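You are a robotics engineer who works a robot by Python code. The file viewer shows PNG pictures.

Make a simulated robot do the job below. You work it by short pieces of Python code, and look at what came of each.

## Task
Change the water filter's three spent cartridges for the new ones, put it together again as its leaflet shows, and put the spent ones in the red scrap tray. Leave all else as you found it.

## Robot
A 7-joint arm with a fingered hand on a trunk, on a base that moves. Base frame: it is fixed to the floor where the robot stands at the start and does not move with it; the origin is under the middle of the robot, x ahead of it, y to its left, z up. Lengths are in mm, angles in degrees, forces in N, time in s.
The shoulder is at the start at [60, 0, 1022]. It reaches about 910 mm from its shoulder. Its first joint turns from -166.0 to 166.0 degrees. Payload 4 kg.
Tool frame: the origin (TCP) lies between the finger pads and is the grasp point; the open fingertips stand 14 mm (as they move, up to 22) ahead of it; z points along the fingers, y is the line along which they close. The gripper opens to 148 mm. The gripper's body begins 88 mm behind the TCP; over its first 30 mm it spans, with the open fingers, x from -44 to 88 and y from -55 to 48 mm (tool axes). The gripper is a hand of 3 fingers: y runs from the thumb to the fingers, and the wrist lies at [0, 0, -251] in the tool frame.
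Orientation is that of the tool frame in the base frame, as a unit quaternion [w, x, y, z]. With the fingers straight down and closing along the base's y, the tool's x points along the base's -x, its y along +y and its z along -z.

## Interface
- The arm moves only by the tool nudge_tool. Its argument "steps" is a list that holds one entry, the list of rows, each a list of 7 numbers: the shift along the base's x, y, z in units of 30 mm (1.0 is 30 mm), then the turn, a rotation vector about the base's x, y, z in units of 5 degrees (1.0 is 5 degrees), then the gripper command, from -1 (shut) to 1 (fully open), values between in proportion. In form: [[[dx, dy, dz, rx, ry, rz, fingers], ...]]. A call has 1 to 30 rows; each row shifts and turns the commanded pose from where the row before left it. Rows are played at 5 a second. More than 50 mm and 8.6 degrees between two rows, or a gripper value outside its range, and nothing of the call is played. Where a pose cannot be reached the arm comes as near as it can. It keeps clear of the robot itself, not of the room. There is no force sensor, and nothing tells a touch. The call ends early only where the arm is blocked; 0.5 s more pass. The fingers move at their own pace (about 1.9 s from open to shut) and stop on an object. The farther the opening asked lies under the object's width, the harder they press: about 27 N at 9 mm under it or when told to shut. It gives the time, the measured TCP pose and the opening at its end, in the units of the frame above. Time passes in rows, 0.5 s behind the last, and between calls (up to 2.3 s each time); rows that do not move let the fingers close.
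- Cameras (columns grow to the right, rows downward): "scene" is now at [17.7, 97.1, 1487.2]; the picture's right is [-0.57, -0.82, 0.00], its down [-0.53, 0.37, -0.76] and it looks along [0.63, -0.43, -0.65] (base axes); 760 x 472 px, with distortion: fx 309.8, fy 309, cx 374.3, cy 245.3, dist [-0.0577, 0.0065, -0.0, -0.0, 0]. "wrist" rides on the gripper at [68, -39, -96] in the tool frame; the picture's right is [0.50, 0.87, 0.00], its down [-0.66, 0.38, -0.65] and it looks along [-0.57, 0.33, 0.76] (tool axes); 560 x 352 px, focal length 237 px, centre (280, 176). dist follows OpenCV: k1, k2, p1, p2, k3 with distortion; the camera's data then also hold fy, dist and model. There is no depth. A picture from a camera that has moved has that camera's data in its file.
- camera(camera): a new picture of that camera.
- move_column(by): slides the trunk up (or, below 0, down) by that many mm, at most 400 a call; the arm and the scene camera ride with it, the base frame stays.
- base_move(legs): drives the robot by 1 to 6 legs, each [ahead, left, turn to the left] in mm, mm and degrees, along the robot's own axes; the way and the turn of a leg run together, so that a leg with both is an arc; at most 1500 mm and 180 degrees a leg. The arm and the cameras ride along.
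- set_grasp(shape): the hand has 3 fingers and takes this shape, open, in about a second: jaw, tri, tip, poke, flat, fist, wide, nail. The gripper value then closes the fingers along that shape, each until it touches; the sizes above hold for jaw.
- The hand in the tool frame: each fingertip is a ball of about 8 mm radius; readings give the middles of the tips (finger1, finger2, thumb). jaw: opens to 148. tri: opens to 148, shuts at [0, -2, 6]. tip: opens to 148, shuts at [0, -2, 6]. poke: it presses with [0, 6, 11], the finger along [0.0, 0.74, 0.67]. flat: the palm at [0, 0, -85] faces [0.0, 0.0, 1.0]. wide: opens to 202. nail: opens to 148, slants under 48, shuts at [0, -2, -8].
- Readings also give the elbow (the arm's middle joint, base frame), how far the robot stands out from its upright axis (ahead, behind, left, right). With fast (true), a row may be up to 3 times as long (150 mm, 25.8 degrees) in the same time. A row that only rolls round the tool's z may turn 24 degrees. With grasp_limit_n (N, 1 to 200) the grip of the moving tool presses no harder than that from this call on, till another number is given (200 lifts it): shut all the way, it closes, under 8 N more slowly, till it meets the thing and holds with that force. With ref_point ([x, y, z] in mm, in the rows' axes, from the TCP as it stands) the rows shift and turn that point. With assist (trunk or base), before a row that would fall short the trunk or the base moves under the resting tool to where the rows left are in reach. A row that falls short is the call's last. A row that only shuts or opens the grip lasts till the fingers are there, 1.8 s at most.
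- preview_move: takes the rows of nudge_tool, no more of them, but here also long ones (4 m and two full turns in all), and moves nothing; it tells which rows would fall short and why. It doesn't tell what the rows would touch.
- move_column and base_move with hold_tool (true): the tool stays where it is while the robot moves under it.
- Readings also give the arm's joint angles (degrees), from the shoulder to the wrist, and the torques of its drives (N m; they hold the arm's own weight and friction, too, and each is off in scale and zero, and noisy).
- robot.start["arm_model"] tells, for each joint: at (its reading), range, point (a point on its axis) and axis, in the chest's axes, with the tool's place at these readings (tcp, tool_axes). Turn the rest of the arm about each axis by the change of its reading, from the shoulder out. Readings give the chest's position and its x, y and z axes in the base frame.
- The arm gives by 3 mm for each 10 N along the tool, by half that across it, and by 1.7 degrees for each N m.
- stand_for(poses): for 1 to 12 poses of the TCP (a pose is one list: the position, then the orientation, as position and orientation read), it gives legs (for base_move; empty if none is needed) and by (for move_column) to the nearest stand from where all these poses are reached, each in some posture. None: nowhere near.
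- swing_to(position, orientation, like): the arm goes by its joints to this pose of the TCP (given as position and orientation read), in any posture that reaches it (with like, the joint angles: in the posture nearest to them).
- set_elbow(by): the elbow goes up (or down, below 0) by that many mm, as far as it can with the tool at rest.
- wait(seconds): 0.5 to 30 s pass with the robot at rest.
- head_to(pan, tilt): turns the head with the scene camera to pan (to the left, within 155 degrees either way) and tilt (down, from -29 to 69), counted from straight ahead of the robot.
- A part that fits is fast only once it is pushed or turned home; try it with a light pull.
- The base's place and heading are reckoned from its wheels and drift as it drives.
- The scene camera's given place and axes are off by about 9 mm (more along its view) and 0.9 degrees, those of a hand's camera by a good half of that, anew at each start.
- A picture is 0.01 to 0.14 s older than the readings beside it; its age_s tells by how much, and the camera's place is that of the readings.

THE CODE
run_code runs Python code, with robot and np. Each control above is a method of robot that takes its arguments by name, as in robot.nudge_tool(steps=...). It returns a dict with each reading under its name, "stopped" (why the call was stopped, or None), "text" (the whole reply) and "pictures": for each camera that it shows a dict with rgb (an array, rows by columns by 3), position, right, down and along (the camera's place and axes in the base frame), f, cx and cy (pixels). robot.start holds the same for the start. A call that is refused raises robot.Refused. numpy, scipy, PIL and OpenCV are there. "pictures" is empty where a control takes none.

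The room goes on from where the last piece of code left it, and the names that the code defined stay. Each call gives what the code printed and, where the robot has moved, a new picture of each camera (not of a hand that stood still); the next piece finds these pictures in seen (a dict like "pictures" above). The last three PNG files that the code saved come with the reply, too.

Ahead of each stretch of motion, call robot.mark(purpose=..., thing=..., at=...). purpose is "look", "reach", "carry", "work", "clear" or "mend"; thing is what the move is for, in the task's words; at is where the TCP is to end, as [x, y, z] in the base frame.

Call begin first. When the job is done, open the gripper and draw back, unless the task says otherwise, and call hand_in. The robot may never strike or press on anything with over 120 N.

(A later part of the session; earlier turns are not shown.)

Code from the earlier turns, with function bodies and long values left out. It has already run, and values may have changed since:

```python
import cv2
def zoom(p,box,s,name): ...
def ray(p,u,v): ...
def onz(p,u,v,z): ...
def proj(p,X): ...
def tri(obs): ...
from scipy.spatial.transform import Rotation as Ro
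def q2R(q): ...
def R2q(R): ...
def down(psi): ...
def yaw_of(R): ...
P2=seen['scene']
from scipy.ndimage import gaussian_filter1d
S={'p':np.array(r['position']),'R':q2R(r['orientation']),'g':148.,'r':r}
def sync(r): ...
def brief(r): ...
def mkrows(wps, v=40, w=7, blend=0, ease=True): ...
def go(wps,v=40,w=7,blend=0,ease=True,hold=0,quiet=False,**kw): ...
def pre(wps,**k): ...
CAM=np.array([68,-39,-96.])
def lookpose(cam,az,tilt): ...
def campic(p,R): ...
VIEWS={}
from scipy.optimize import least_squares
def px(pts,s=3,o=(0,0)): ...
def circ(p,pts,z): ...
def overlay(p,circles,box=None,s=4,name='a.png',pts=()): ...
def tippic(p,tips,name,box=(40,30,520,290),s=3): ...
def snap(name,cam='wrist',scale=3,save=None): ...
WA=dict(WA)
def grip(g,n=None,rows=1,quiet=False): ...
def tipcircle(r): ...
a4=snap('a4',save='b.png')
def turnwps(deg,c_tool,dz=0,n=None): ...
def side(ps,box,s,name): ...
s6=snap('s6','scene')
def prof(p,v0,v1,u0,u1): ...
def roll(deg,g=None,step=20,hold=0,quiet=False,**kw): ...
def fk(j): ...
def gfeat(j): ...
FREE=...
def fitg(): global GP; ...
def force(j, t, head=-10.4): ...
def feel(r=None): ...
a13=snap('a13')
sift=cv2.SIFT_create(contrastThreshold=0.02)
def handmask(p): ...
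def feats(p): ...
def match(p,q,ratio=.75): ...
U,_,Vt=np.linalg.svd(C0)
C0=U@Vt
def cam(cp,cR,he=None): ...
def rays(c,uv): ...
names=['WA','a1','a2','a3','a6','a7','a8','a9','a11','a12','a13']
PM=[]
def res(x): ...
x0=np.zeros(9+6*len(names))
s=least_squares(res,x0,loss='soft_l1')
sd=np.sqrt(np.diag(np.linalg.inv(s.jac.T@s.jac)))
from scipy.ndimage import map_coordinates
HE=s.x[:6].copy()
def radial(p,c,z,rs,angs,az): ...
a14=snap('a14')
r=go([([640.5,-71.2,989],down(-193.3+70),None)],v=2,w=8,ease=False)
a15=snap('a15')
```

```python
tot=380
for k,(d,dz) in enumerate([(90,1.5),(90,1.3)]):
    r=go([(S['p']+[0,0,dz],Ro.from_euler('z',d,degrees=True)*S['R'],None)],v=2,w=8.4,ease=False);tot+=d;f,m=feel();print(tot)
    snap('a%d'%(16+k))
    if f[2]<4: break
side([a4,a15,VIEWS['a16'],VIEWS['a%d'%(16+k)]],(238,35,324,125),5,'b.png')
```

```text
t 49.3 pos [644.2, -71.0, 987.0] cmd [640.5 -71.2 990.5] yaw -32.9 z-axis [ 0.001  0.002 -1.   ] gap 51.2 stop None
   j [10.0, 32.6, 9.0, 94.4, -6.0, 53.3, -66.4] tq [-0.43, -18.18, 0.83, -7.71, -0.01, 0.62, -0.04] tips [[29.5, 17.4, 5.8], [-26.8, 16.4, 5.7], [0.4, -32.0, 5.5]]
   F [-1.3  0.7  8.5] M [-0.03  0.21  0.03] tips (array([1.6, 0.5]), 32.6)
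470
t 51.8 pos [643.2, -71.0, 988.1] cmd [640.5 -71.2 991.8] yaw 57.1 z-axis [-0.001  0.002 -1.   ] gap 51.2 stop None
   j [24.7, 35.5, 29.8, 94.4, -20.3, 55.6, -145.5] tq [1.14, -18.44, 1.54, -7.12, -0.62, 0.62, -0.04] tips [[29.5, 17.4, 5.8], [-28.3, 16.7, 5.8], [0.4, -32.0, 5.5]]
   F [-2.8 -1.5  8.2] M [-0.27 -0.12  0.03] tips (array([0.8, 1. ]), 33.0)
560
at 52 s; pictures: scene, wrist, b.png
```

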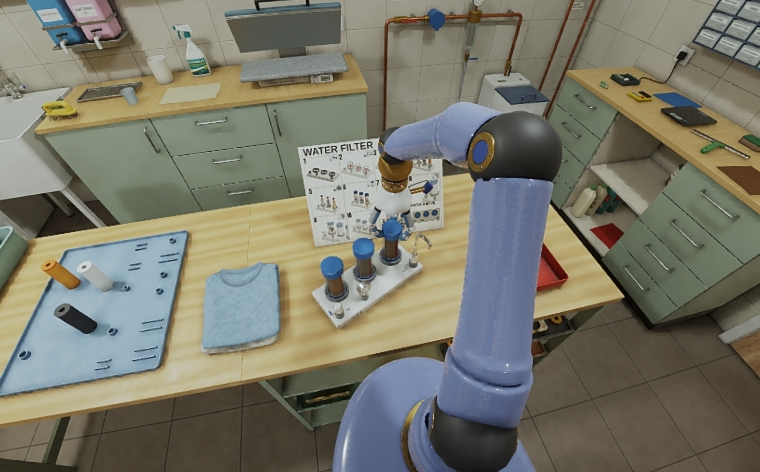

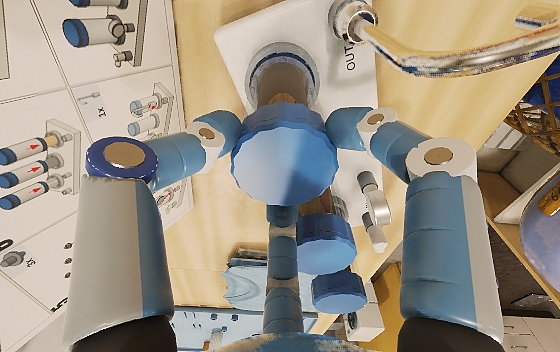

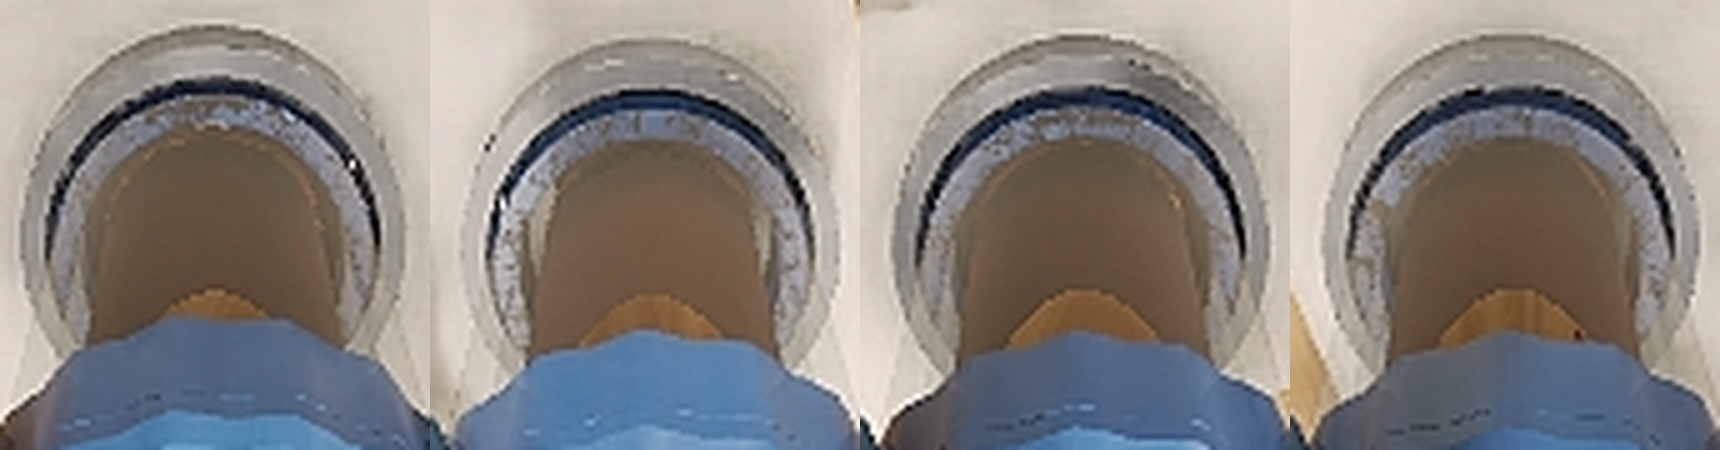

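```python
def ringm(n,c0=(641,-71)):
    v=VIEWS[n];c=cam(v['cp'],v['cR']);c['rgb']=v['rgb'];az=np.radians(yaw_of(v['cR'])+210)
    rs=np.arange(14,42,.05);an=np.radians(np.linspace(-25,25,40));I=radial(c,c0,865,rs,an,az).mean(2)
    g=np.gradient(gaussian_filter1d(I[:,0],6));ro=rs[np.argmax(np.where(rs>30,g,-9))];k=np.argmin(np.where(rs<32,I[:,0],999));lo=rs[k-80+np.argmin(g[k-80:k])];hi=rs[k+np.argmax(g[k:k+60])]
    print(n,'outer %.1f  ring from %.2f to %.2f'%(ro,ro-hi,ro-lo),'tcp',v['tcp'],v['cp'])
for n in ['a3','a4','a5','a7','a8','a9','a10','a11','a12','a13','a14','a15','a16','a17']: ringm(n)
s17=snap('s17','scene');side([P2,s17],(345,212,425,282),9,'a.png')
```

```text
a3 outer 35.6  ring from 7.45 to 9.85 tcp [644.  -69.8 985.3] [641. -70. 984.]
a4 outer 35.7  ring from 7.50 to 9.95 tcp [644.1 -69.8 985.1] [641. -70. 984.]
a5 outer 34.2  ring from 7.65 to 10.05 tcp [644.1 -70.1 985.6] [641. -70. 990.]
a7 outer 35.3  ring from 7.80 to 10.20 tcp [645.  -67.7 984.4] [639.52370318 -69.6363742  987.        ]
a8 outer 32.9  ring from 7.55 to 10.15 tcp [640.9 -68.2 986.7] [640.3 -69.3 988. ]
a9 outer 32.9  ring from 7.70 to 10.40 tcp [642.4 -71.6 986.1] [641.  -71.3 984.5]
a10 outer 32.8  ring from 7.60 to 10.30 tcp [643.2 -72.1 985.2] [641.  -71.3 984.5]
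a11 outer 33.3  ring from 7.65 to 10.40 tcp [643.3 -69.9 987.6] [641.  -71.3 987. ]
a12 outer 32.5  ring from 7.65 to 10.60 tcp [641.5 -72.1 986.8] [640.6 -71.  988.5]
a13 outer 31.7  ring from 7.70 to 10.70 tcp [642.7 -71.  988.4] [640.  -70.7 991.5]
a14 outer 33.9  ring from 7.65 to 10.50 tcp [643.1 -71.3 987. ] [640.7 -71.2 986.5]
a15 outer 33.0  ring from 7.60 to 10.75 tcp [642.  -72.2 987.2] [640.5 -71.2 989. ]
a16 outer 33.8  ring from 7.70 to 10.80 tcp [644.2 -71.  987. ] [640.5 -71.2 990.5]
a17 outer 33.4  ring from 8.05 to 11.15 tcp [643.2 -71.  988.1] [640.5 -71.2 991.8]
at 52 s; pictures: a.png
```

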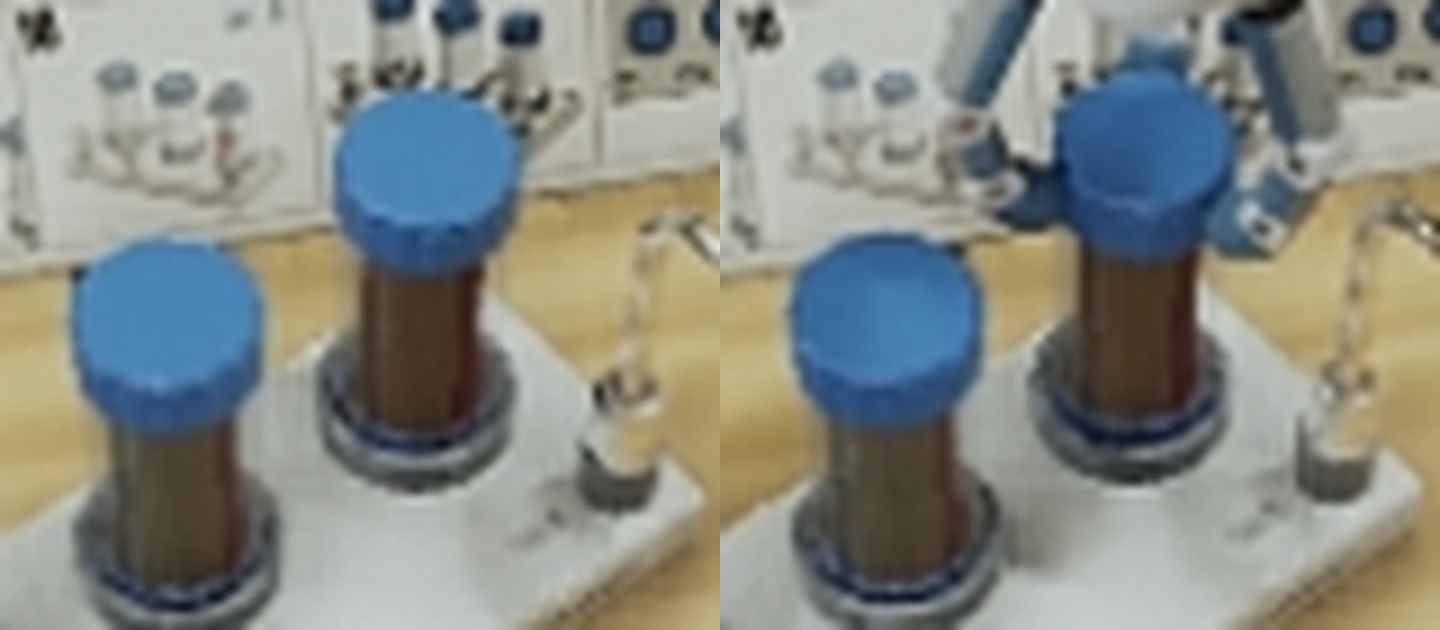

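```python
def shift(p,q,box):
    f=lambda x:cv2.GaussianBlur(cv2.cvtColor(x['rgb'],cv2.COLOR_RGB2GRAY).astype(np.float32),(0,0),.6)
    a=f(p)[box[1]:box[3],box[0]:box[2]];b=f(q)[box[1]-4:box[3]+4,box[0]-4:box[2]+4]
    w=np.array([[1,0,4],[0,1,4]],np.float32)
    try: cc,w=cv2.findTransformECC(a,b,w,cv2.MOTION_TRANSLATION,(3,100,1e-6),None,1)
    except Exception: return None
    return (w[:,2]-4).round(2),round(cc,3)
for n,b in dict(leafL=(303,165,345,240),shirt=(200,320,285,355),valve=(325,302,350,328),baseL=(310,285,328,305),capL=(318,254,345,280),colL=(322,285,350,302),gauge=(356,283,374,302),colM=(351,268,378,284),colR=(378,252,404,268),tap=(406,251,426,276)).items():
    print(n,shift(P2,s6,b),shift(P2,s17,b))
side([P2,s17],(300,215,440,335),6,'b.png')
```

```text
leafL (array([ 0.08, -0.1 ], dtype=float32), 0.997) (array([ 0.01, -0.16], dtype=float32), 0.995)
shirt (array([-0.12,  0.33], dtype=float32), 0.891) (array([0.02, 0.12], dtype=float32), 0.973)
valve (array([ 0.37, -0.18], dtype=float32), 0.99) (array([ 0.4 , -0.37], dtype=float32), 0.964)
baseL (array([0.2 , 0.33], dtype=float32), 0.968) (array([0.44, 0.33], dtype=float32), 0.967)
capL (array([ 0.04, -0.06], dtype=float32), 0.956) (array([ 0.29, -0.23], dtype=float32), 0.959)
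colL (array([ 0.07, -0.09], dtype=float32), 0.986) (array([ 0.32, -0.25], dtype=float32), 0.974)
gauge (array([ 0.16, -0.4 ], dtype=float32), 0.977) (array([ 0.2 , -0.63], dtype=float32), 0.961)
colM (array([ 0.18, -0.52], dtype=float32), 0.975) (array([ 0.08, -0.77], dtype=float32), 0.964)
colR (array([-0.74, -0.64], dtype=float32), 0.969) (array([-0.66, -0.67], dtype=float32), 0.973)
tap None (array([-0.2, -1.3], dtype=float32), 0.946)
at 52 s; pictures: b.png
```

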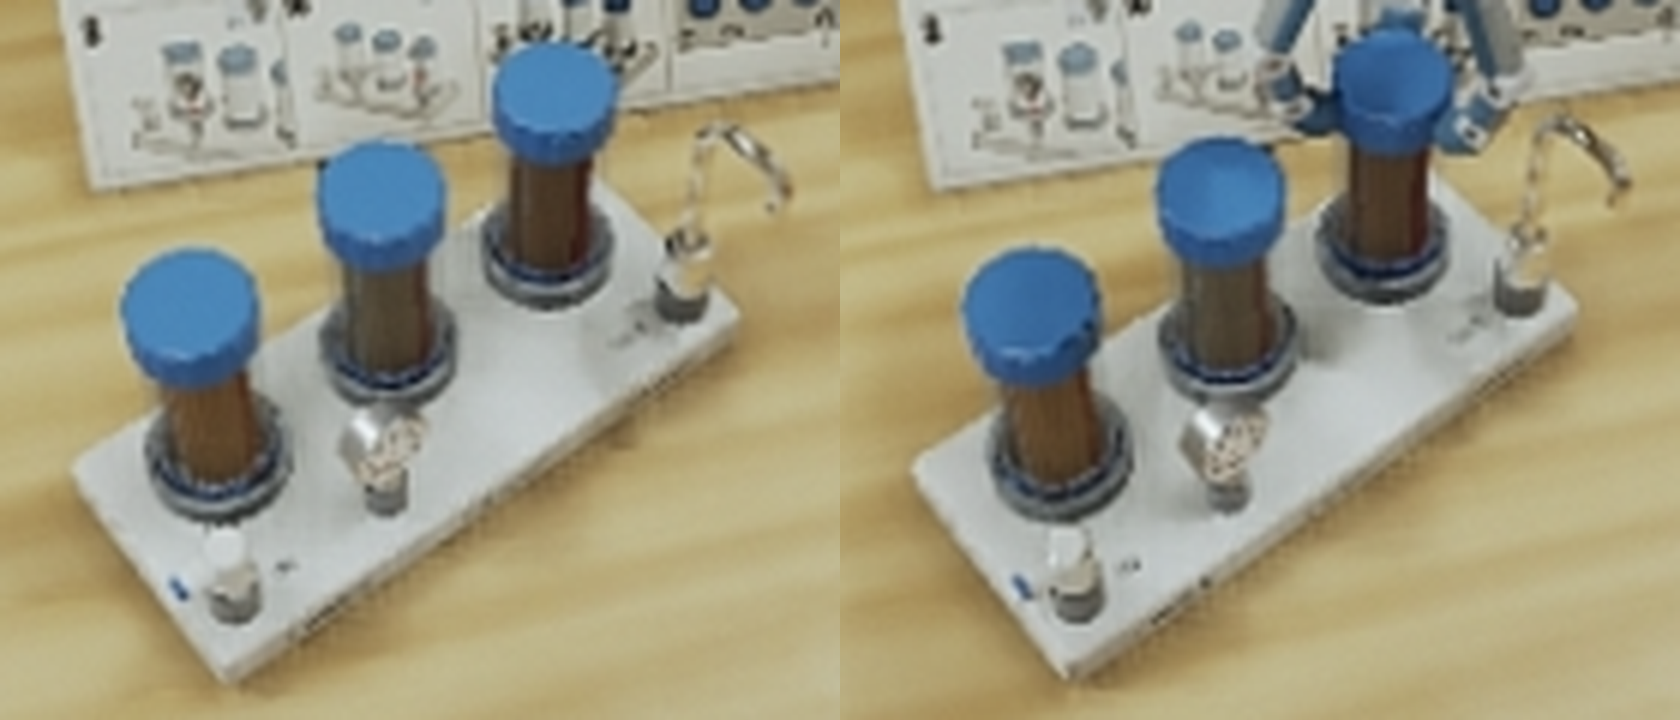

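```python
robot.mark(purpose="work",thing="the right housing",at=[641,-71,993])
r=go([([640.6,-71.2,988.5],None,None)],v=6,ease=False,quiet=True)
r=grip(68,quiet=True)
r=roll(-310,step=22);feel()
FREE.append((r['joint angles'],r['joint torques']))
a18=snap('a18')
r=grip(0,27);feel()
for k,(d,dz) in enumerate([(85,2),(90,1.2),(70,1),(70,1)]):
    r=go([(S['p']+[0,0,dz],Ro.from_euler('z',d,degrees=True)*S['R'],None)],v=2,w=8.4,ease=False);tot+=d;f,m=feel();print(tot)
    snap('a%d'%(19+k));ringm('a%d'%(19+k))
    if f[2]<3: break
side([a4,VIEWS['a17'],a18,VIEWS['a%d'%(19+k)]],(238,35,324,125),5,'b.png')
```

```text
t 57.5 pos [643.4, -70.3, 989.6] cmd [640.6 -71.2 988.5] yaw 106.9 z-axis [ 0.002 -0.004 -1.   ] gap 68.2 stop None
   j [-26.1, 38.7, -41.4, 94.5, 29.0, 57.8, 127.8] tq [-0.36, -14.05, -2.56, -5.7, -0.13, 0.04, -0.03] tips [[36.2, 21.1, 5.6], [-36.0, 21.2, 6.7], [-0.3, -42.1, 6.1]]
   F [ 0.3 -0.3 -0.4] M [-0.04  0.12  0.01] tips (array([ 0.1, -0.2]), 41.9)
t 59.4 pos [642.4, -70.8, 989.0] cmd [640.6 -71.2 988.5] yaw 107.0 z-axis [ 0.002 -0.004 -1.   ] gap 51.7 stop None
   j [-26.0, 38.8, -41.3, 94.5, 29.0, 57.7, 127.6] tq [1.21, -16.61, -3.49, -6.85, -0.59, -0.13, 0.0] tips [[29.3, 16.9, 5.1], [-28.3, 16.4, 5.2], [-0.1, -31.4, 5.4]]
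   F [-0.1 -1.7  4.5] M [-0.12  0.17 -0.01] tips (array([0.6, 1.3]), 32.7)
t 62.0 pos [642.7, -72.6, 989.4] cmd [640.6 -71.2 990.5] yaw -167.8 z-axis [ 0.    -0.002 -1.   ] gap 51.7 stop None
   j [-12.4, 33.7, -21.5, 94.7, 14.5, 54.3, 53.1] tq [1.95, -18.52, -2.58, -8.05, -1.02, -0.37, -0.05] tips [[29.0, 16.3, 5.0], [-28.3, 16.4, 5.2], [-0.1, -31.4, 5.4]]
   F [-0.2 -2.8  7.6] M [-0.39  0.03  0.05] tips (array([0.3, 1.1]), 32.5)
645
a19 outer 32.4  ring from 7.60 to 11.00 tcp [642.7 -72.6 989.4] [640.6 -71.2 990.5]
t 64.5 pos [645.1, -71.9, 990.7] cmd [640.6 -71.2 991.7] yaw -78.0 z-axis [-0.     0.003 -1.   ] gap 51.8 stop None
   j [2.8, 32.2, -0.8, 94.3, 0.7, 53.5, -26.4] tq [-0.5, -18.85, 0.22, -9.61, 0.05, -0.51, -0.05] tips [[29.0, 16.3, 5.0], [-28.3, 16.4, 5.2], [-0.1, -31.4, 5.4]]
   F [ 3.1 -0.1  8.5] M [0.01 0.19 0.04] tips (array([0.3, 1.1]), 32.5)
735
a20 outer 32.5  ring from 7.60 to 11.25 tcp [645.1 -71.9 990.7] [640.6 -71.2 991.7]
t 66.6 pos [644.0, -72.1, 989.7] cmd [640.6 -71.2 992.7] yaw -8.3 z-axis [ 0.002 -0.002 -1.   ] gap 51.9 stop None
   j [13.1, 32.7, 13.3, 94.4, -8.9, 53.8, -88.9] tq [-0.73, -19.79, 1.47, -8.34, 0.26, 0.4, -0.05] tips [[29.0, 17.2, 4.6], [-28.3, 16.4, 5.2], [-0.1, -31.4, 5.4]]
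   F [-1.4  1.2 11.2] M [ 0.1  -0.03  0.03] tips (array([0.6, 1.2]), 32.6)
805
a21 outer 32.9  ring from 7.65 to 11.20 tcp [644.  -72.1 989.7] [640.6 -71.2 992.7]
t 68.7 pos [643.6, -70.7, 991.3] cmd [640.6 -71.2 993.7] yaw 61.8 z-axis [-0.005  0.001 -1.   ] gap 51.4 stop None
   j [24.4, 35.4, 29.4, 94.0, -20.0, 56.2, -150.5] tq [1.18, -19.19, 1.63, -8.23, -0.56, 0.49, -0.06] tips [[29.0, 17.2, 4.6], [-28.3, 16.4, 5.2], [-0.1, -31.4, 5.4]]
   F [-1.6 -1.9 10.2] M [-0.08  0.    0.05] tips (array([0.6, 1.2]), 32.6)
875
a22 outer 32.4  ring from 7.75 to 11.45 tcp [643.6 -70.7 991.3] [640.6 -71.2 993.7]
at 69 s; pictures: scene, wrist, b.png
```

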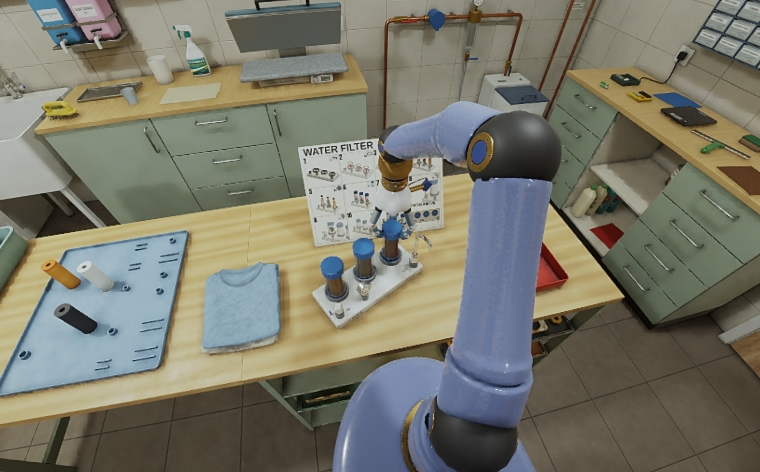

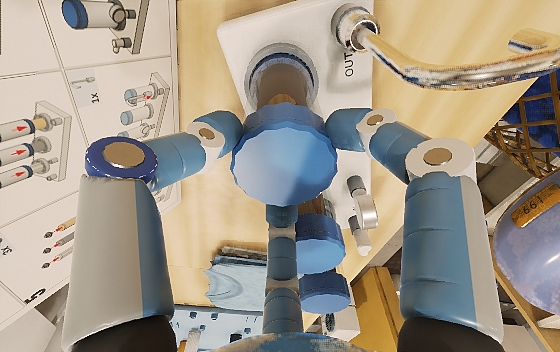

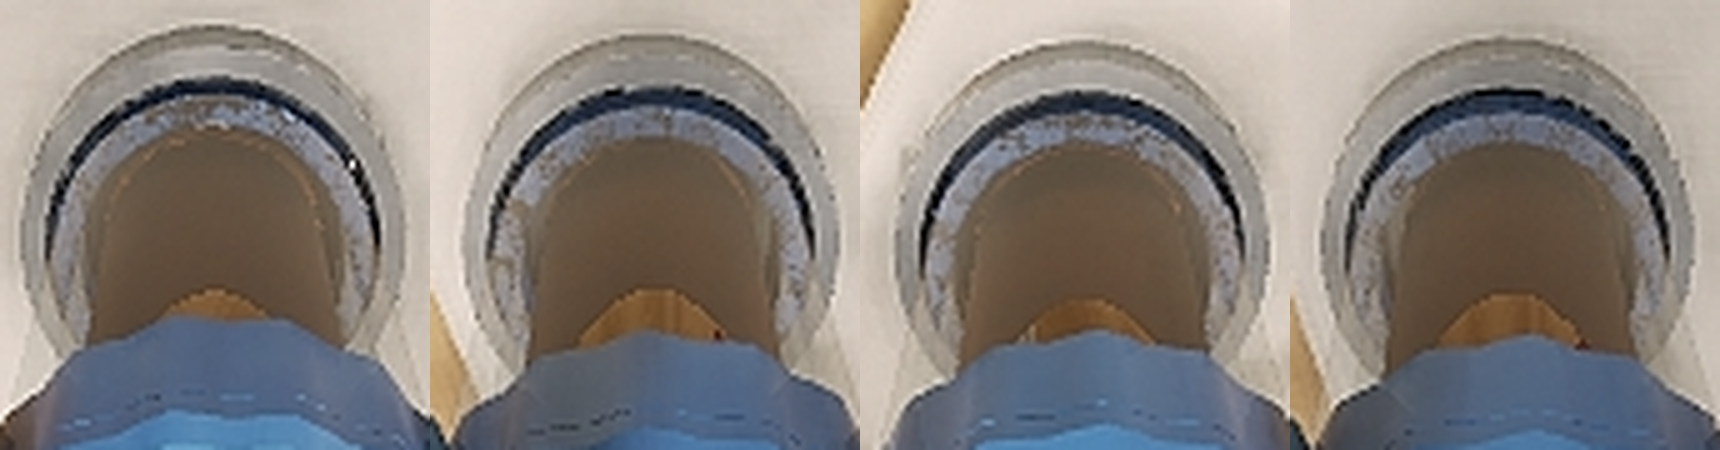

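```python
fitg()
robot.mark(purpose="work",thing="the right housing",at=[641,-71,995])
r=go([([640.6,-71.3,990.7],None,None)],v=6,ease=False,quiet=True)
r=grip(68,quiet=True)
r=roll(-345,step=23);feel()
FREE.append((r['joint angles'],r['joint torques']))
snap('a23');ringm('a23')
r=grip(0,27);feel()
for k,(d,dz) in enumerate([(50,1.5),(90,.8),(90,.8),(90,.8),(40,.5)]):
    rows,(p,R,g)=mkrows([(S['p']+[0,0,dz],Ro.from_euler('z',d,degrees=True)*S['R'],None)],v=2,w=18,ease=False)
    r=robot.nudge_tool(steps=[rows],fast=True);S.update(p=p,R=R,r=r);brief(r)
    tot+=d;f,m=feel();print(tot)
    snap('a%d'%(24+k));ringm('a%d'%(24+k))
    if f[2]<3 or r['stopped']: break
side([a4,VIEWS['a17'],VIEWS['a23'],VIEWS['a%d'%(24+k)]],(238,35,324,125),5,'b.png')
```

```text
[33.16  7.65  4.94 -0.26 -1.49 -0.08 -2.35 -0.04  0.04 -0.02] [0.22 0.33 0.12 0.18 0.06 0.05 0.02]
t 74.7 pos [643.2, -70.2, 991.3] cmd [640.6 -71.3 990.7] yaw 76.7 z-axis [-0.002  0.003 -1.   ] gap 67.6 stop None
   j [-30.1, 41.5, -48.4, 94.2, 34.8, 60.5, 154.0] tq [-0.78, -14.83, -2.75, -5.62, -0.14, 0.08, -0.03] tips [[36.2, 21.1, 6.3], [-36.0, 21.3, 6.2], [0.0, -41.2, 5.5]]
   F [-0.1  0.8  0.5] M [-0.23  0.06  0.02] tips (array([0. , 0.4]), 41.6)
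a23 outer 33.6  ring from 7.80 to 11.45 tcp [643.2 -70.2 991.3] [640.6 -71.3 990.7]
t 76.1 pos [643.7, -70.2, 991.0] cmd [640.6 -71.3 990.7] yaw 77.1 z-axis [ 0.  0. -1.] gap 50.2 stop None
   j [-30.1, 41.5, -48.3, 94.1, 34.7, 60.4, 153.7] tq [-0.7, -14.27, -2.79, -4.9, -0.11, 0.45, 0.0] tips [[28.8, 16.9, 5.9], [-28.2, 15.5, 4.8], [-0.1, -32.3, 5.9]]
   F [-1.5  0.9 -0.1] M [-0.04  0.02 -0.02] tips (array([0.7, 0.3]), 32.6)
t 77.1 pos [644.1, -69.7, 990.5] cmd [640.6 -71.3 992.2] yaw 127.3 z-axis [-0.003 -0.005 -1.   ] gap 50.4 stop None
   j [-23.2, 37.4, -37.0, 94.2, 25.4, 57.2, 110.0] tq [1.44, -15.67, -2.9, -6.15, -0.51, -0.58, -0.06] tips [[28.8, 16.9, 5.9], [-28.2, 15.5, 4.8], [0.1, -32.0, 5.3]]
   F [ 0.5 -2.4  0.8] M [-0.08 -0.12  0.05] tips (array([0.7, 0.5]), 32.5)
925
a24 outer 32.2  ring from 7.70 to 11.50 tcp [644.1 -69.7 990.5] [640.6 -71.3 992.2]
at 77 s; pictures: scene, wrist, b.png
```

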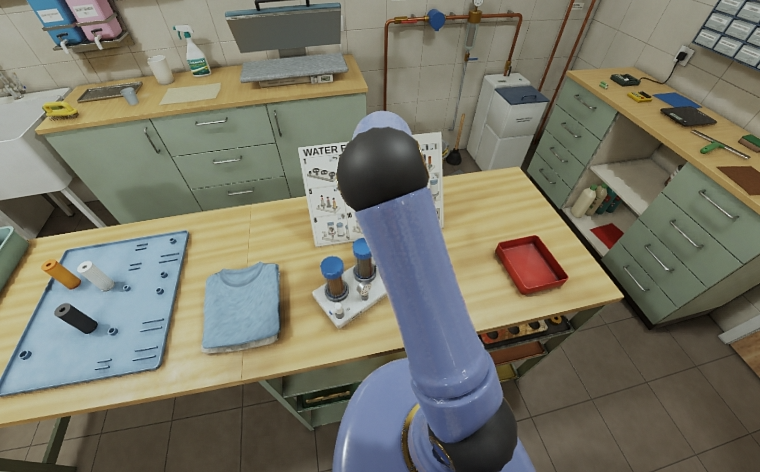

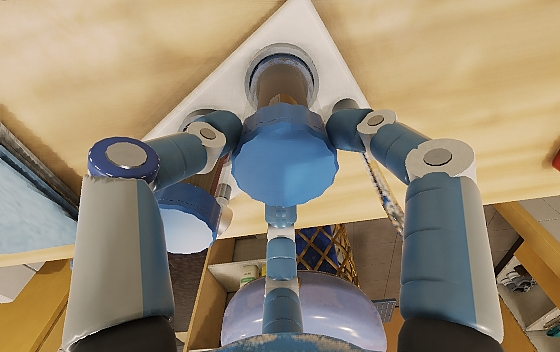

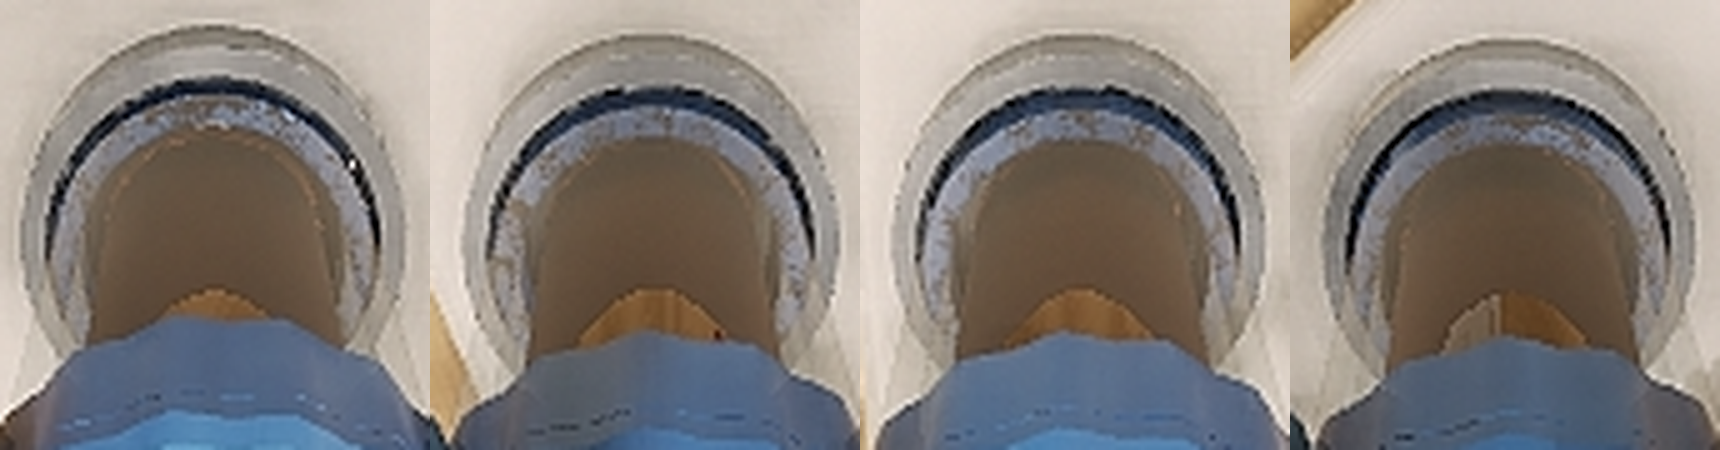

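```python
def turn(d,dz=0,dxy=(0,0),w=18,quiet=False,**kw):
    n=max(1,int(np.ceil(abs(d)/w)));g=float(S['g']/74-1)
    rows=[[dxy[0]/30/n,dxy[1]/30/n,dz/30/n,0,0,d/5/n,g]]*n
    r=robot.nudge_tool(steps=[rows],fast=True,**kw)
    if r['stopped']: print(r['text']);sync(r);raise RuntimeError('stopped')
    S.update(p=S['p']+[dxy[0],dxy[1],dz],R=Ro.from_euler('z',d,degrees=True)*S['R'],r=r)
    if not quiet: brief(r)
    return r
r=turn(40,3);tot+=40;feel();snap('a25');ringm('a25')
```

```text
t 78.1 pos [643.2, -70.3, 992.7] cmd [640.6 -71.3 995.2] yaw 167.1 z-axis [-0.004 -0.002 -1.   ] gap 50.5 stop None
   j [-16.8, 34.9, -27.7, 94.2, 18.7, 55.8, 75.0] tq [-0.02, -19.48, -2.14, -10.3, 0.15, -1.06, -0.04] tips [[28.8, 16.9, 5.9], [-28.2, 15.5, 4.8], [0.1, -32.0, 5.3]]
   F [ 4.9 -0.8  9.1] M [-0.05  0.09  0.03] tips (array([0.7, 0.5]), 32.5)
a25 outer 32.1  ring from 7.85 to 11.80 tcp [643.2 -70.3 992.7] [640.6 -71.3 995.2]
at 78 s; pictures: scene, wrist
```

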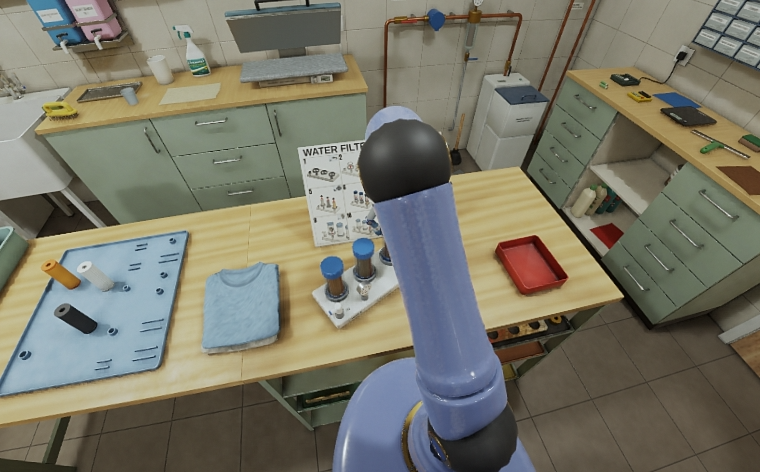

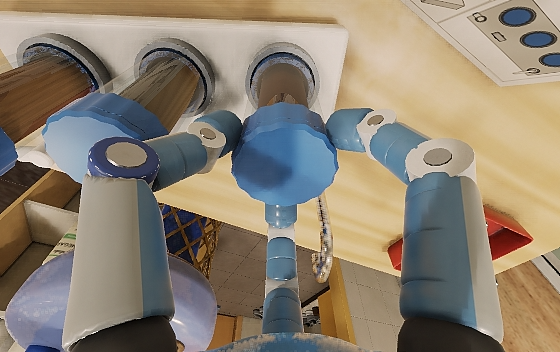

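```python
for k,(d,dz) in enumerate([(130,1.0),(75,.6),(70,.6)]):
    r=turn(d,dz);tot+=d;f,m=feel();print(tot)
    snap('a%d'%(26+k));ringm('a%d'%(26+k))
    if f[2]<3: break
side([a4,VIEWS['a17'],VIEWS['a23'],VIEWS['a%d'%(26+k)]],(238,35,324,125),5,'b.png')
```

```text
t 80.1 pos [642.8, -71.1, 996.7] cmd [640.6 -71.3 996.2] yaw -62.7 z-axis [-0.001 -0.002 -1.   ] gap 50.6 stop None
   j [3.6, 31.6, 0.3, 94.1, -0.3, 54.3, -40.8] tq [-0.96, -15.01, -0.26, -6.5, 0.01, 0.16, 0.03] tips [[29.7, 16.0, 4.5], [-27.3, 17.0, 4.4], [0.1, -32.0, 5.3]]
   F [0.3 0.3 1.6] M [-0.05  0.18 -0.05] tips (array([0.9, 0.6]), 32.6)
1095
a26 outer 32.4  ring from 7.65 to 9.30 tcp [642.8 -71.1 996.7] [640.6 -71.3 996.2]
at 80 s; pictures: scene, wrist, b.png
```

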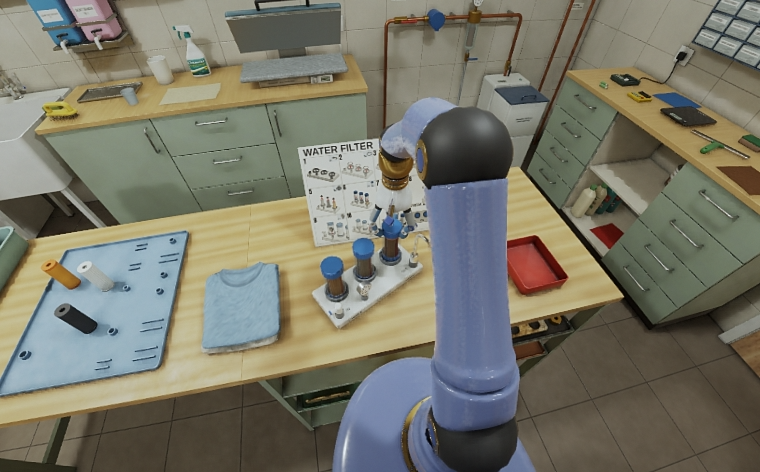

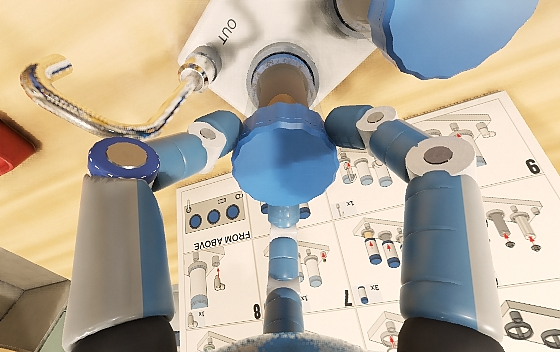

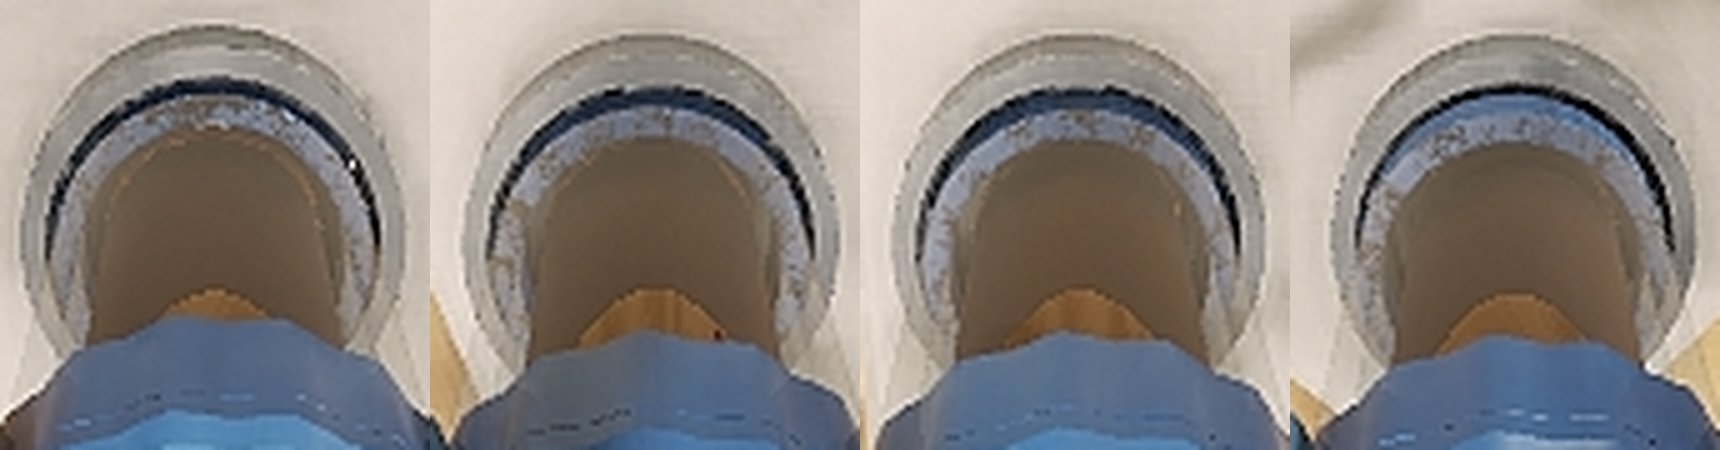

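```python
robot.mark(purpose="carry",thing="the right housing",at=[640.6,-71.3,1012])
r=go([(S['p']+[0,0,14],None,None)],v=5);f,m=feel();snap('h1')
if f[2]<5:
    robot.mark(purpose="carry",thing="the right housing",at=[640.6,-71.3,1148])
    r=go([([640.6,-71.3,1148],None,None)],v=20);feel();snap('h2',save='a.png')
    s_=snap('sh2','scene');zoom(s_,(300,140,460,335),5,'b.png')
```

```text
t 81.3 pos [643.9, -72.1, 1009.6] cmd [ 640.6  -71.3 1010.2] yaw -63.1 z-axis [-0.003 -0.001 -1.   ] gap 50.6 stop None
   j [3.5, 30.8, 0.3, 92.8, -0.3, 56.6, -40.6] tq [-0.14, -14.69, -0.11, -6.56, 0.0, 0.11, 0.0] tips [[29.1, 17.8, 5.3], [-27.6, 16.1, 5.3], [0.1, -32.0, 5.3]]
   F [ 0.5 -0.2  1.2] M [ 0.1   0.16 -0.02] tips (array([1.2, 0.7]), 32.7)
t 83.5 pos [643.1, -71.3, 1149.2] cmd [ 640.6  -71.3 1148. ] yaw -63.1 z-axis [-0.003 -0.001 -1.   ] gap 50.6 stop None
   j [3.7, 23.6, 0.6, 78.7, -0.3, 77.8, -40.5] tq [-0.39, -14.08, -0.1, -7.11, -0.06, 0.06, 0.01] tips [[29.1, 17.8, 5.3], [-27.6, 16.1, 5.3], [0.1, -32.0, 5.3]]
   F [0.2 0.1 1.9] M [-0.03  0.06 -0.03] tips (array([1.2, 0.7]), 32.7)
at 84 s; pictures: scene, wrist, a.png, b.png
```

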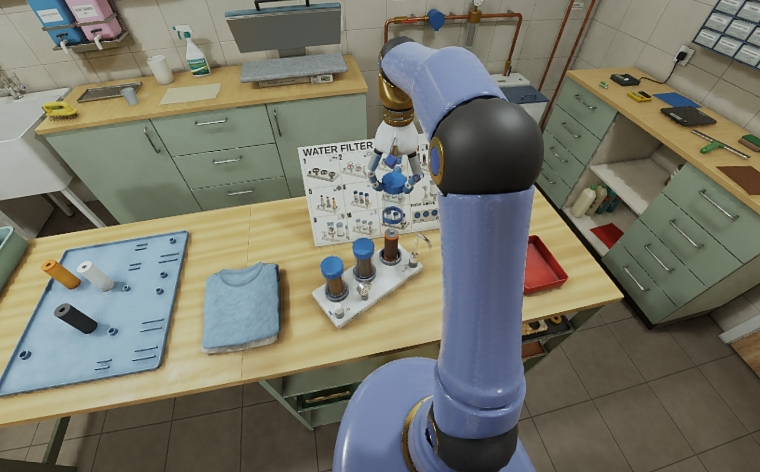

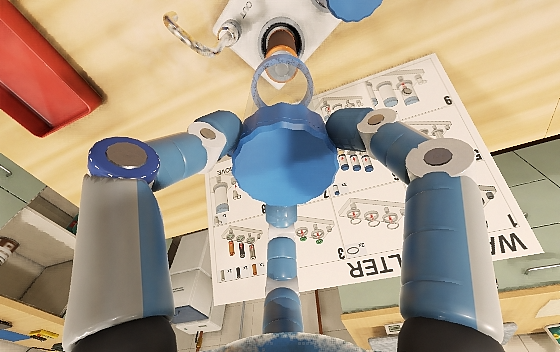

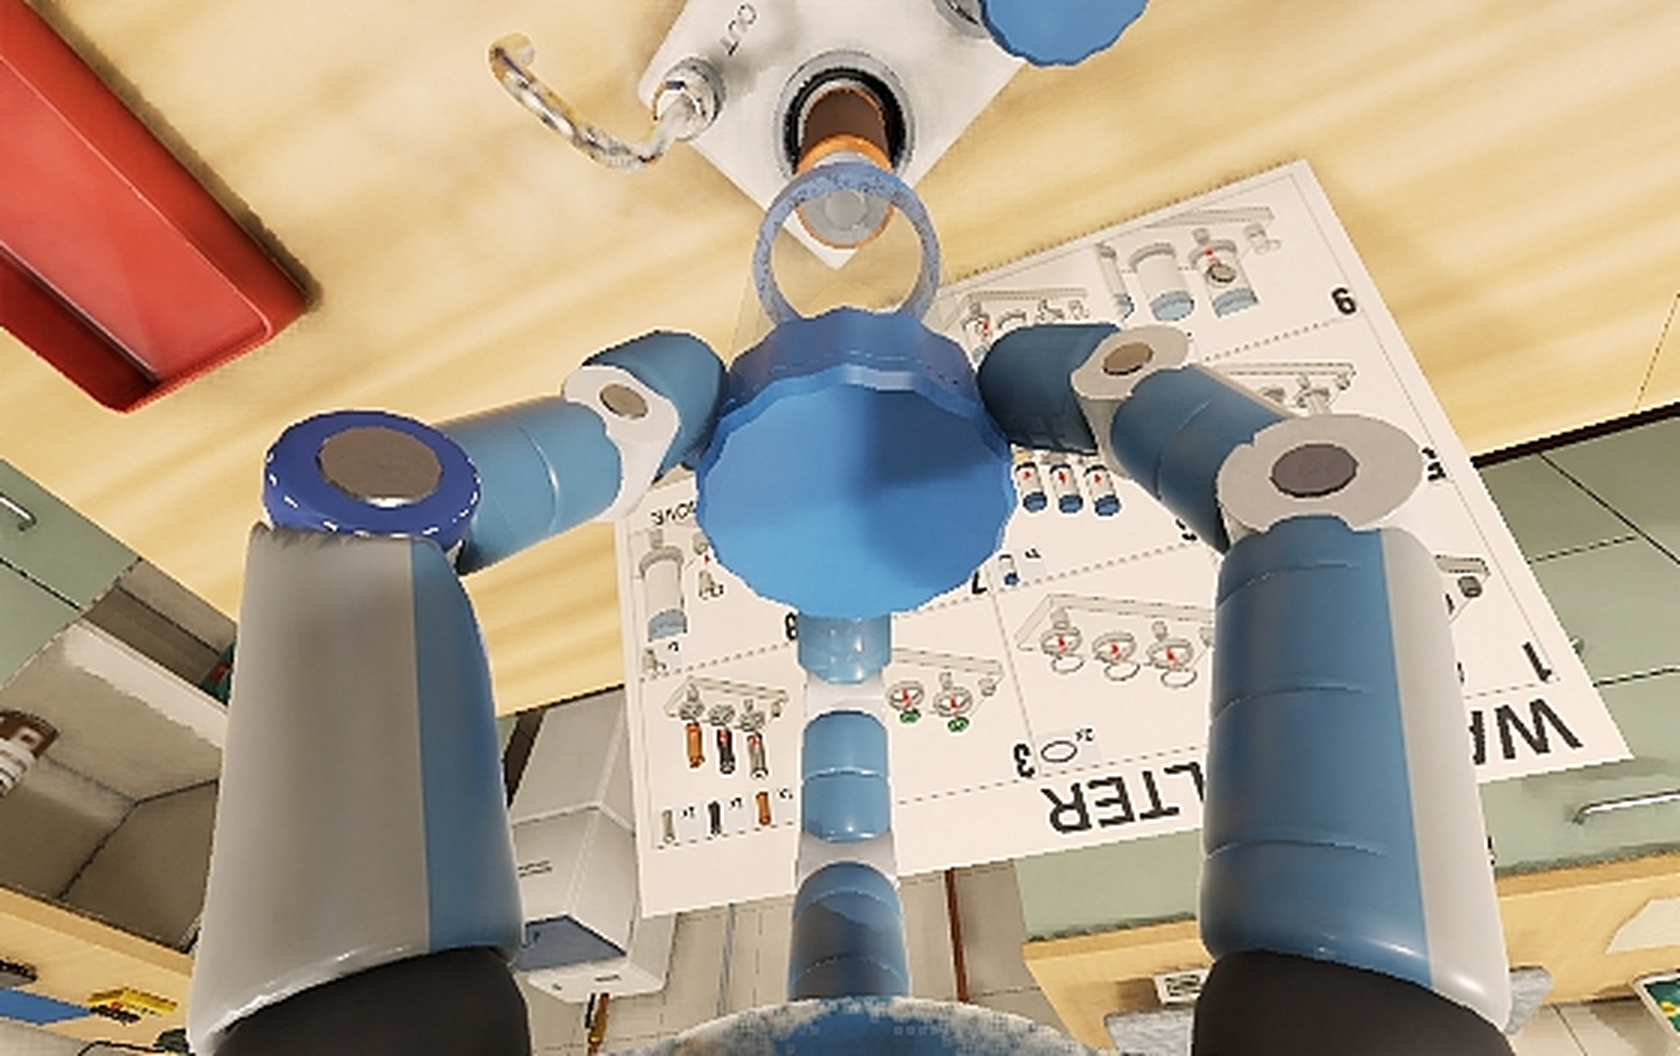

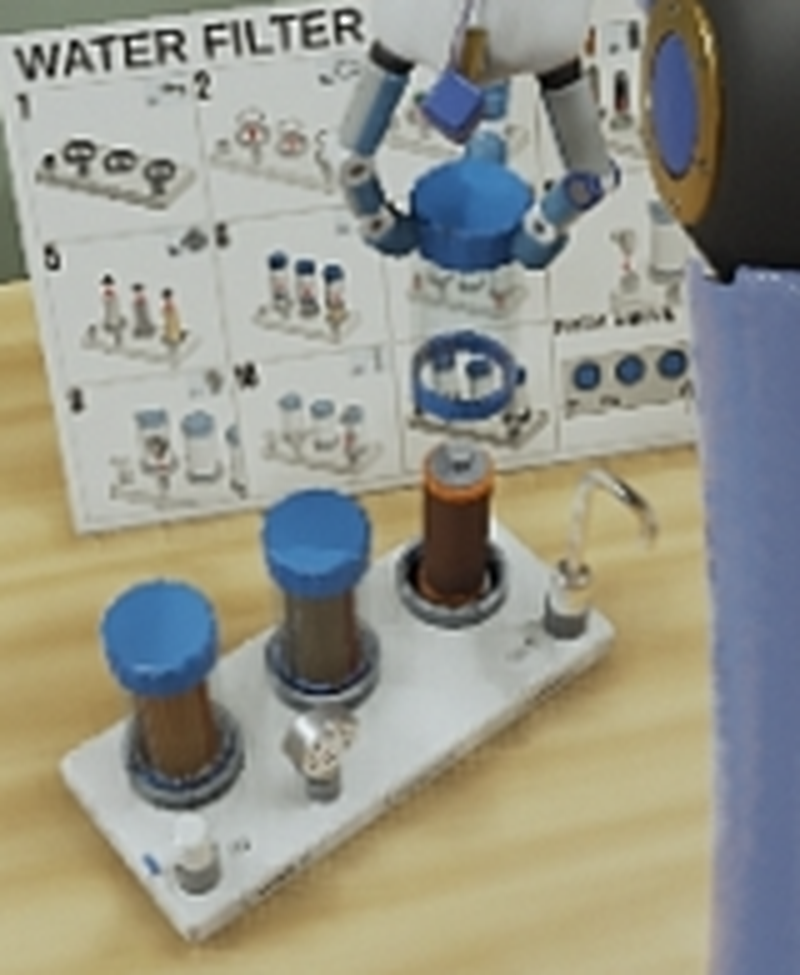

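```python
def C(n):
    v=VIEWS[n];c=cam(v['cp'],v['cR']);c['rgb']=v['rgb'];return c
def t3(*obs):
    X,e=tri([(C(n),*px([(u,v)])[0]) for n,u,v in obs]);return X.round(1),np.abs(e).max()
print('leaflet BR',t3(('a1',284,143),('a2',216,164),('a3',126,197),('a10',1043,628)))
print('leaflet BL',t3(('a1',1061,513),('a2',1093,564),('a3',1119,621),('a6',964,664),('a7',693,657),('a12',654,652),('h2',1305,159)))
print('plate rear right',t3(('a7',614,157),('a12',622,152),('a8',697,3),('a6',640,305),('h2',836,270)))
c=C('h2')
ring=px([(751,250),(943,248),(846,158),(780,186),(913,186)])
for z in (1015,1025,1035): print(z,circ(c,ring,z))
capt=px([(696,500),(1018,492),(857,367),(857,617),(745,405),(968,403),(745,582),(965,577)])
for z in (1148,1152,1156): print(z,circ(c,capt,z))
sc=VIEWS['sh2']
for nm,uv in dict(capfront=(478,270),ringfront=(466,421)).items():
    o,w=ray(sc,*px([uv],5,(300,140))[0]);print(nm,[ (o+w*(x-o[0])/w[0]).round(1) for x in (625,635)])
zoom(c,(245,10,320,115),10,'a.png')
```

```text
leaflet BR (array([ 696.7, -288.8,  841.7]), np.float64(1.0))
leaflet BL (array([787.5, 122.3, 839.3]), np.float64(1.9))
plate rear right (array([ 697.8, -111.3,  855.6]), np.float64(3.1))
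1015 (array([648.1, -74.4,  31.1]), np.float64(0.3))
1025 (array([644.9, -72.5,  29.7]), np.float64(0.3))
1035 (array([641.6, -70.6,  28.4]), np.float64(0.2))
1148 (array([642.8, -71.1,  28. ]), np.float64(0.7))
1152 (array([640. , -69.4,  26.9]), np.float64(0.6))
1156 (array([637.1, -67.8,  25.7]), np.float64(0.6))
capfront [array([ 625. ,  -62.9, 1138.4]), array([ 635. ,  -68.1, 1128.8])]
ringfront [array([ 625. ,  -61.8, 1042.3]), array([ 635. ,  -67. , 1030.7])]
at 84 s; pictures: a.png
```

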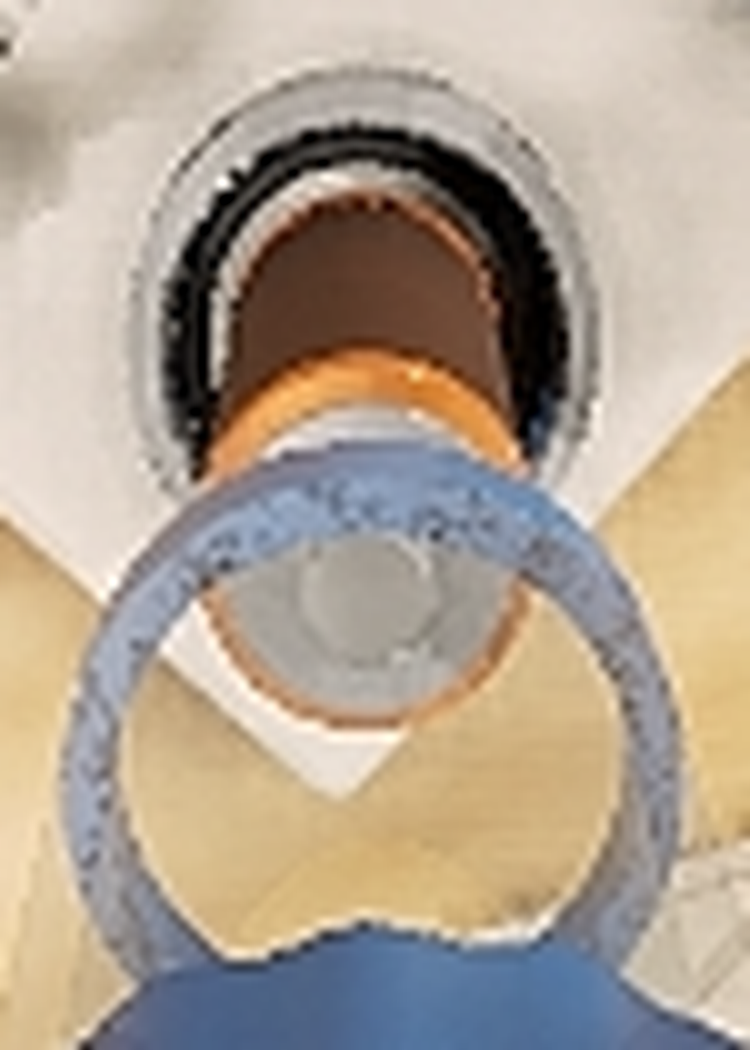

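```python
def fz():
    r=S['r'];return force(r['joint angles'],r['joint torques'],r['robot x, y, heading'][2])[0]
def touchdown(zmin,step=2.5,thr=3.0):
    f0=fz()[2]
    while S['p'][2]>zmin+1e-6:
        go([(S['p']-[0,0,min(step,S['p'][2]-zmin)],None,None)],v=step,ease=False,quiet=True)
        f=fz();print('  z',S['p'][2].round(1),S['r']['position'],f)
        if f[2]<f0-thr: return True
    return False
HP={'R':np.array([610,-245.]),'M':np.array([505,-240.]),'L':np.array([460,-140.])}
robot.mark(purpose="carry",thing="the right housing",at=[610,-245,955])
r=go([([622,-190,1140],down(-85),None),([610,-245,1060],down(-100),None),([610,-245,963],down(-100),None)],v=35,blend=22);feel()
snap('h3')
print(touchdown(946))
snap('h4',save='a.png')
```

```text
t 86.3 pos [614.6, -244.2, 963.4] cmd [ 610. -245.  963.] yaw -99.7 z-axis [-0.005 -0.004 -1.   ] gap 50.6 stop None
   j [16.9, 41.4, -8.2, 83.8, 6.4, 55.3, -27.5] tq [-0.47, -17.45, -0.58, -6.17, -0.02, -0.02, -0.02] tips [[29.4, 18.1, 4.9], [-29.0, 15.8, 5.0], [-0.3, -31.7, 5.2]]
   F [-0.1  0.4  1.4] M [-0.1  -0.08  0.  ] tips (array([0.8, 1.4]), 33.1)
  z 960.5 [615.1, -245.4, 959.8] [-0.4  0.3  1.4]
  z 958.0 [615.7, -246.4, 958.5] [-0.1  0.4  0.7]
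  z 955.5 [613.9, -244.2, 954.8] [-0.6  0.4  1.6]
  z 953.0 [614.4, -245.0, 953.1] [ 0.1  0.9 -0.4]
  z 950.5 [614.0, -244.8, 952.6] [ 0.2  1.5 -4.5]
True
at 89 s; pictures: scene, wrist, a.png
```

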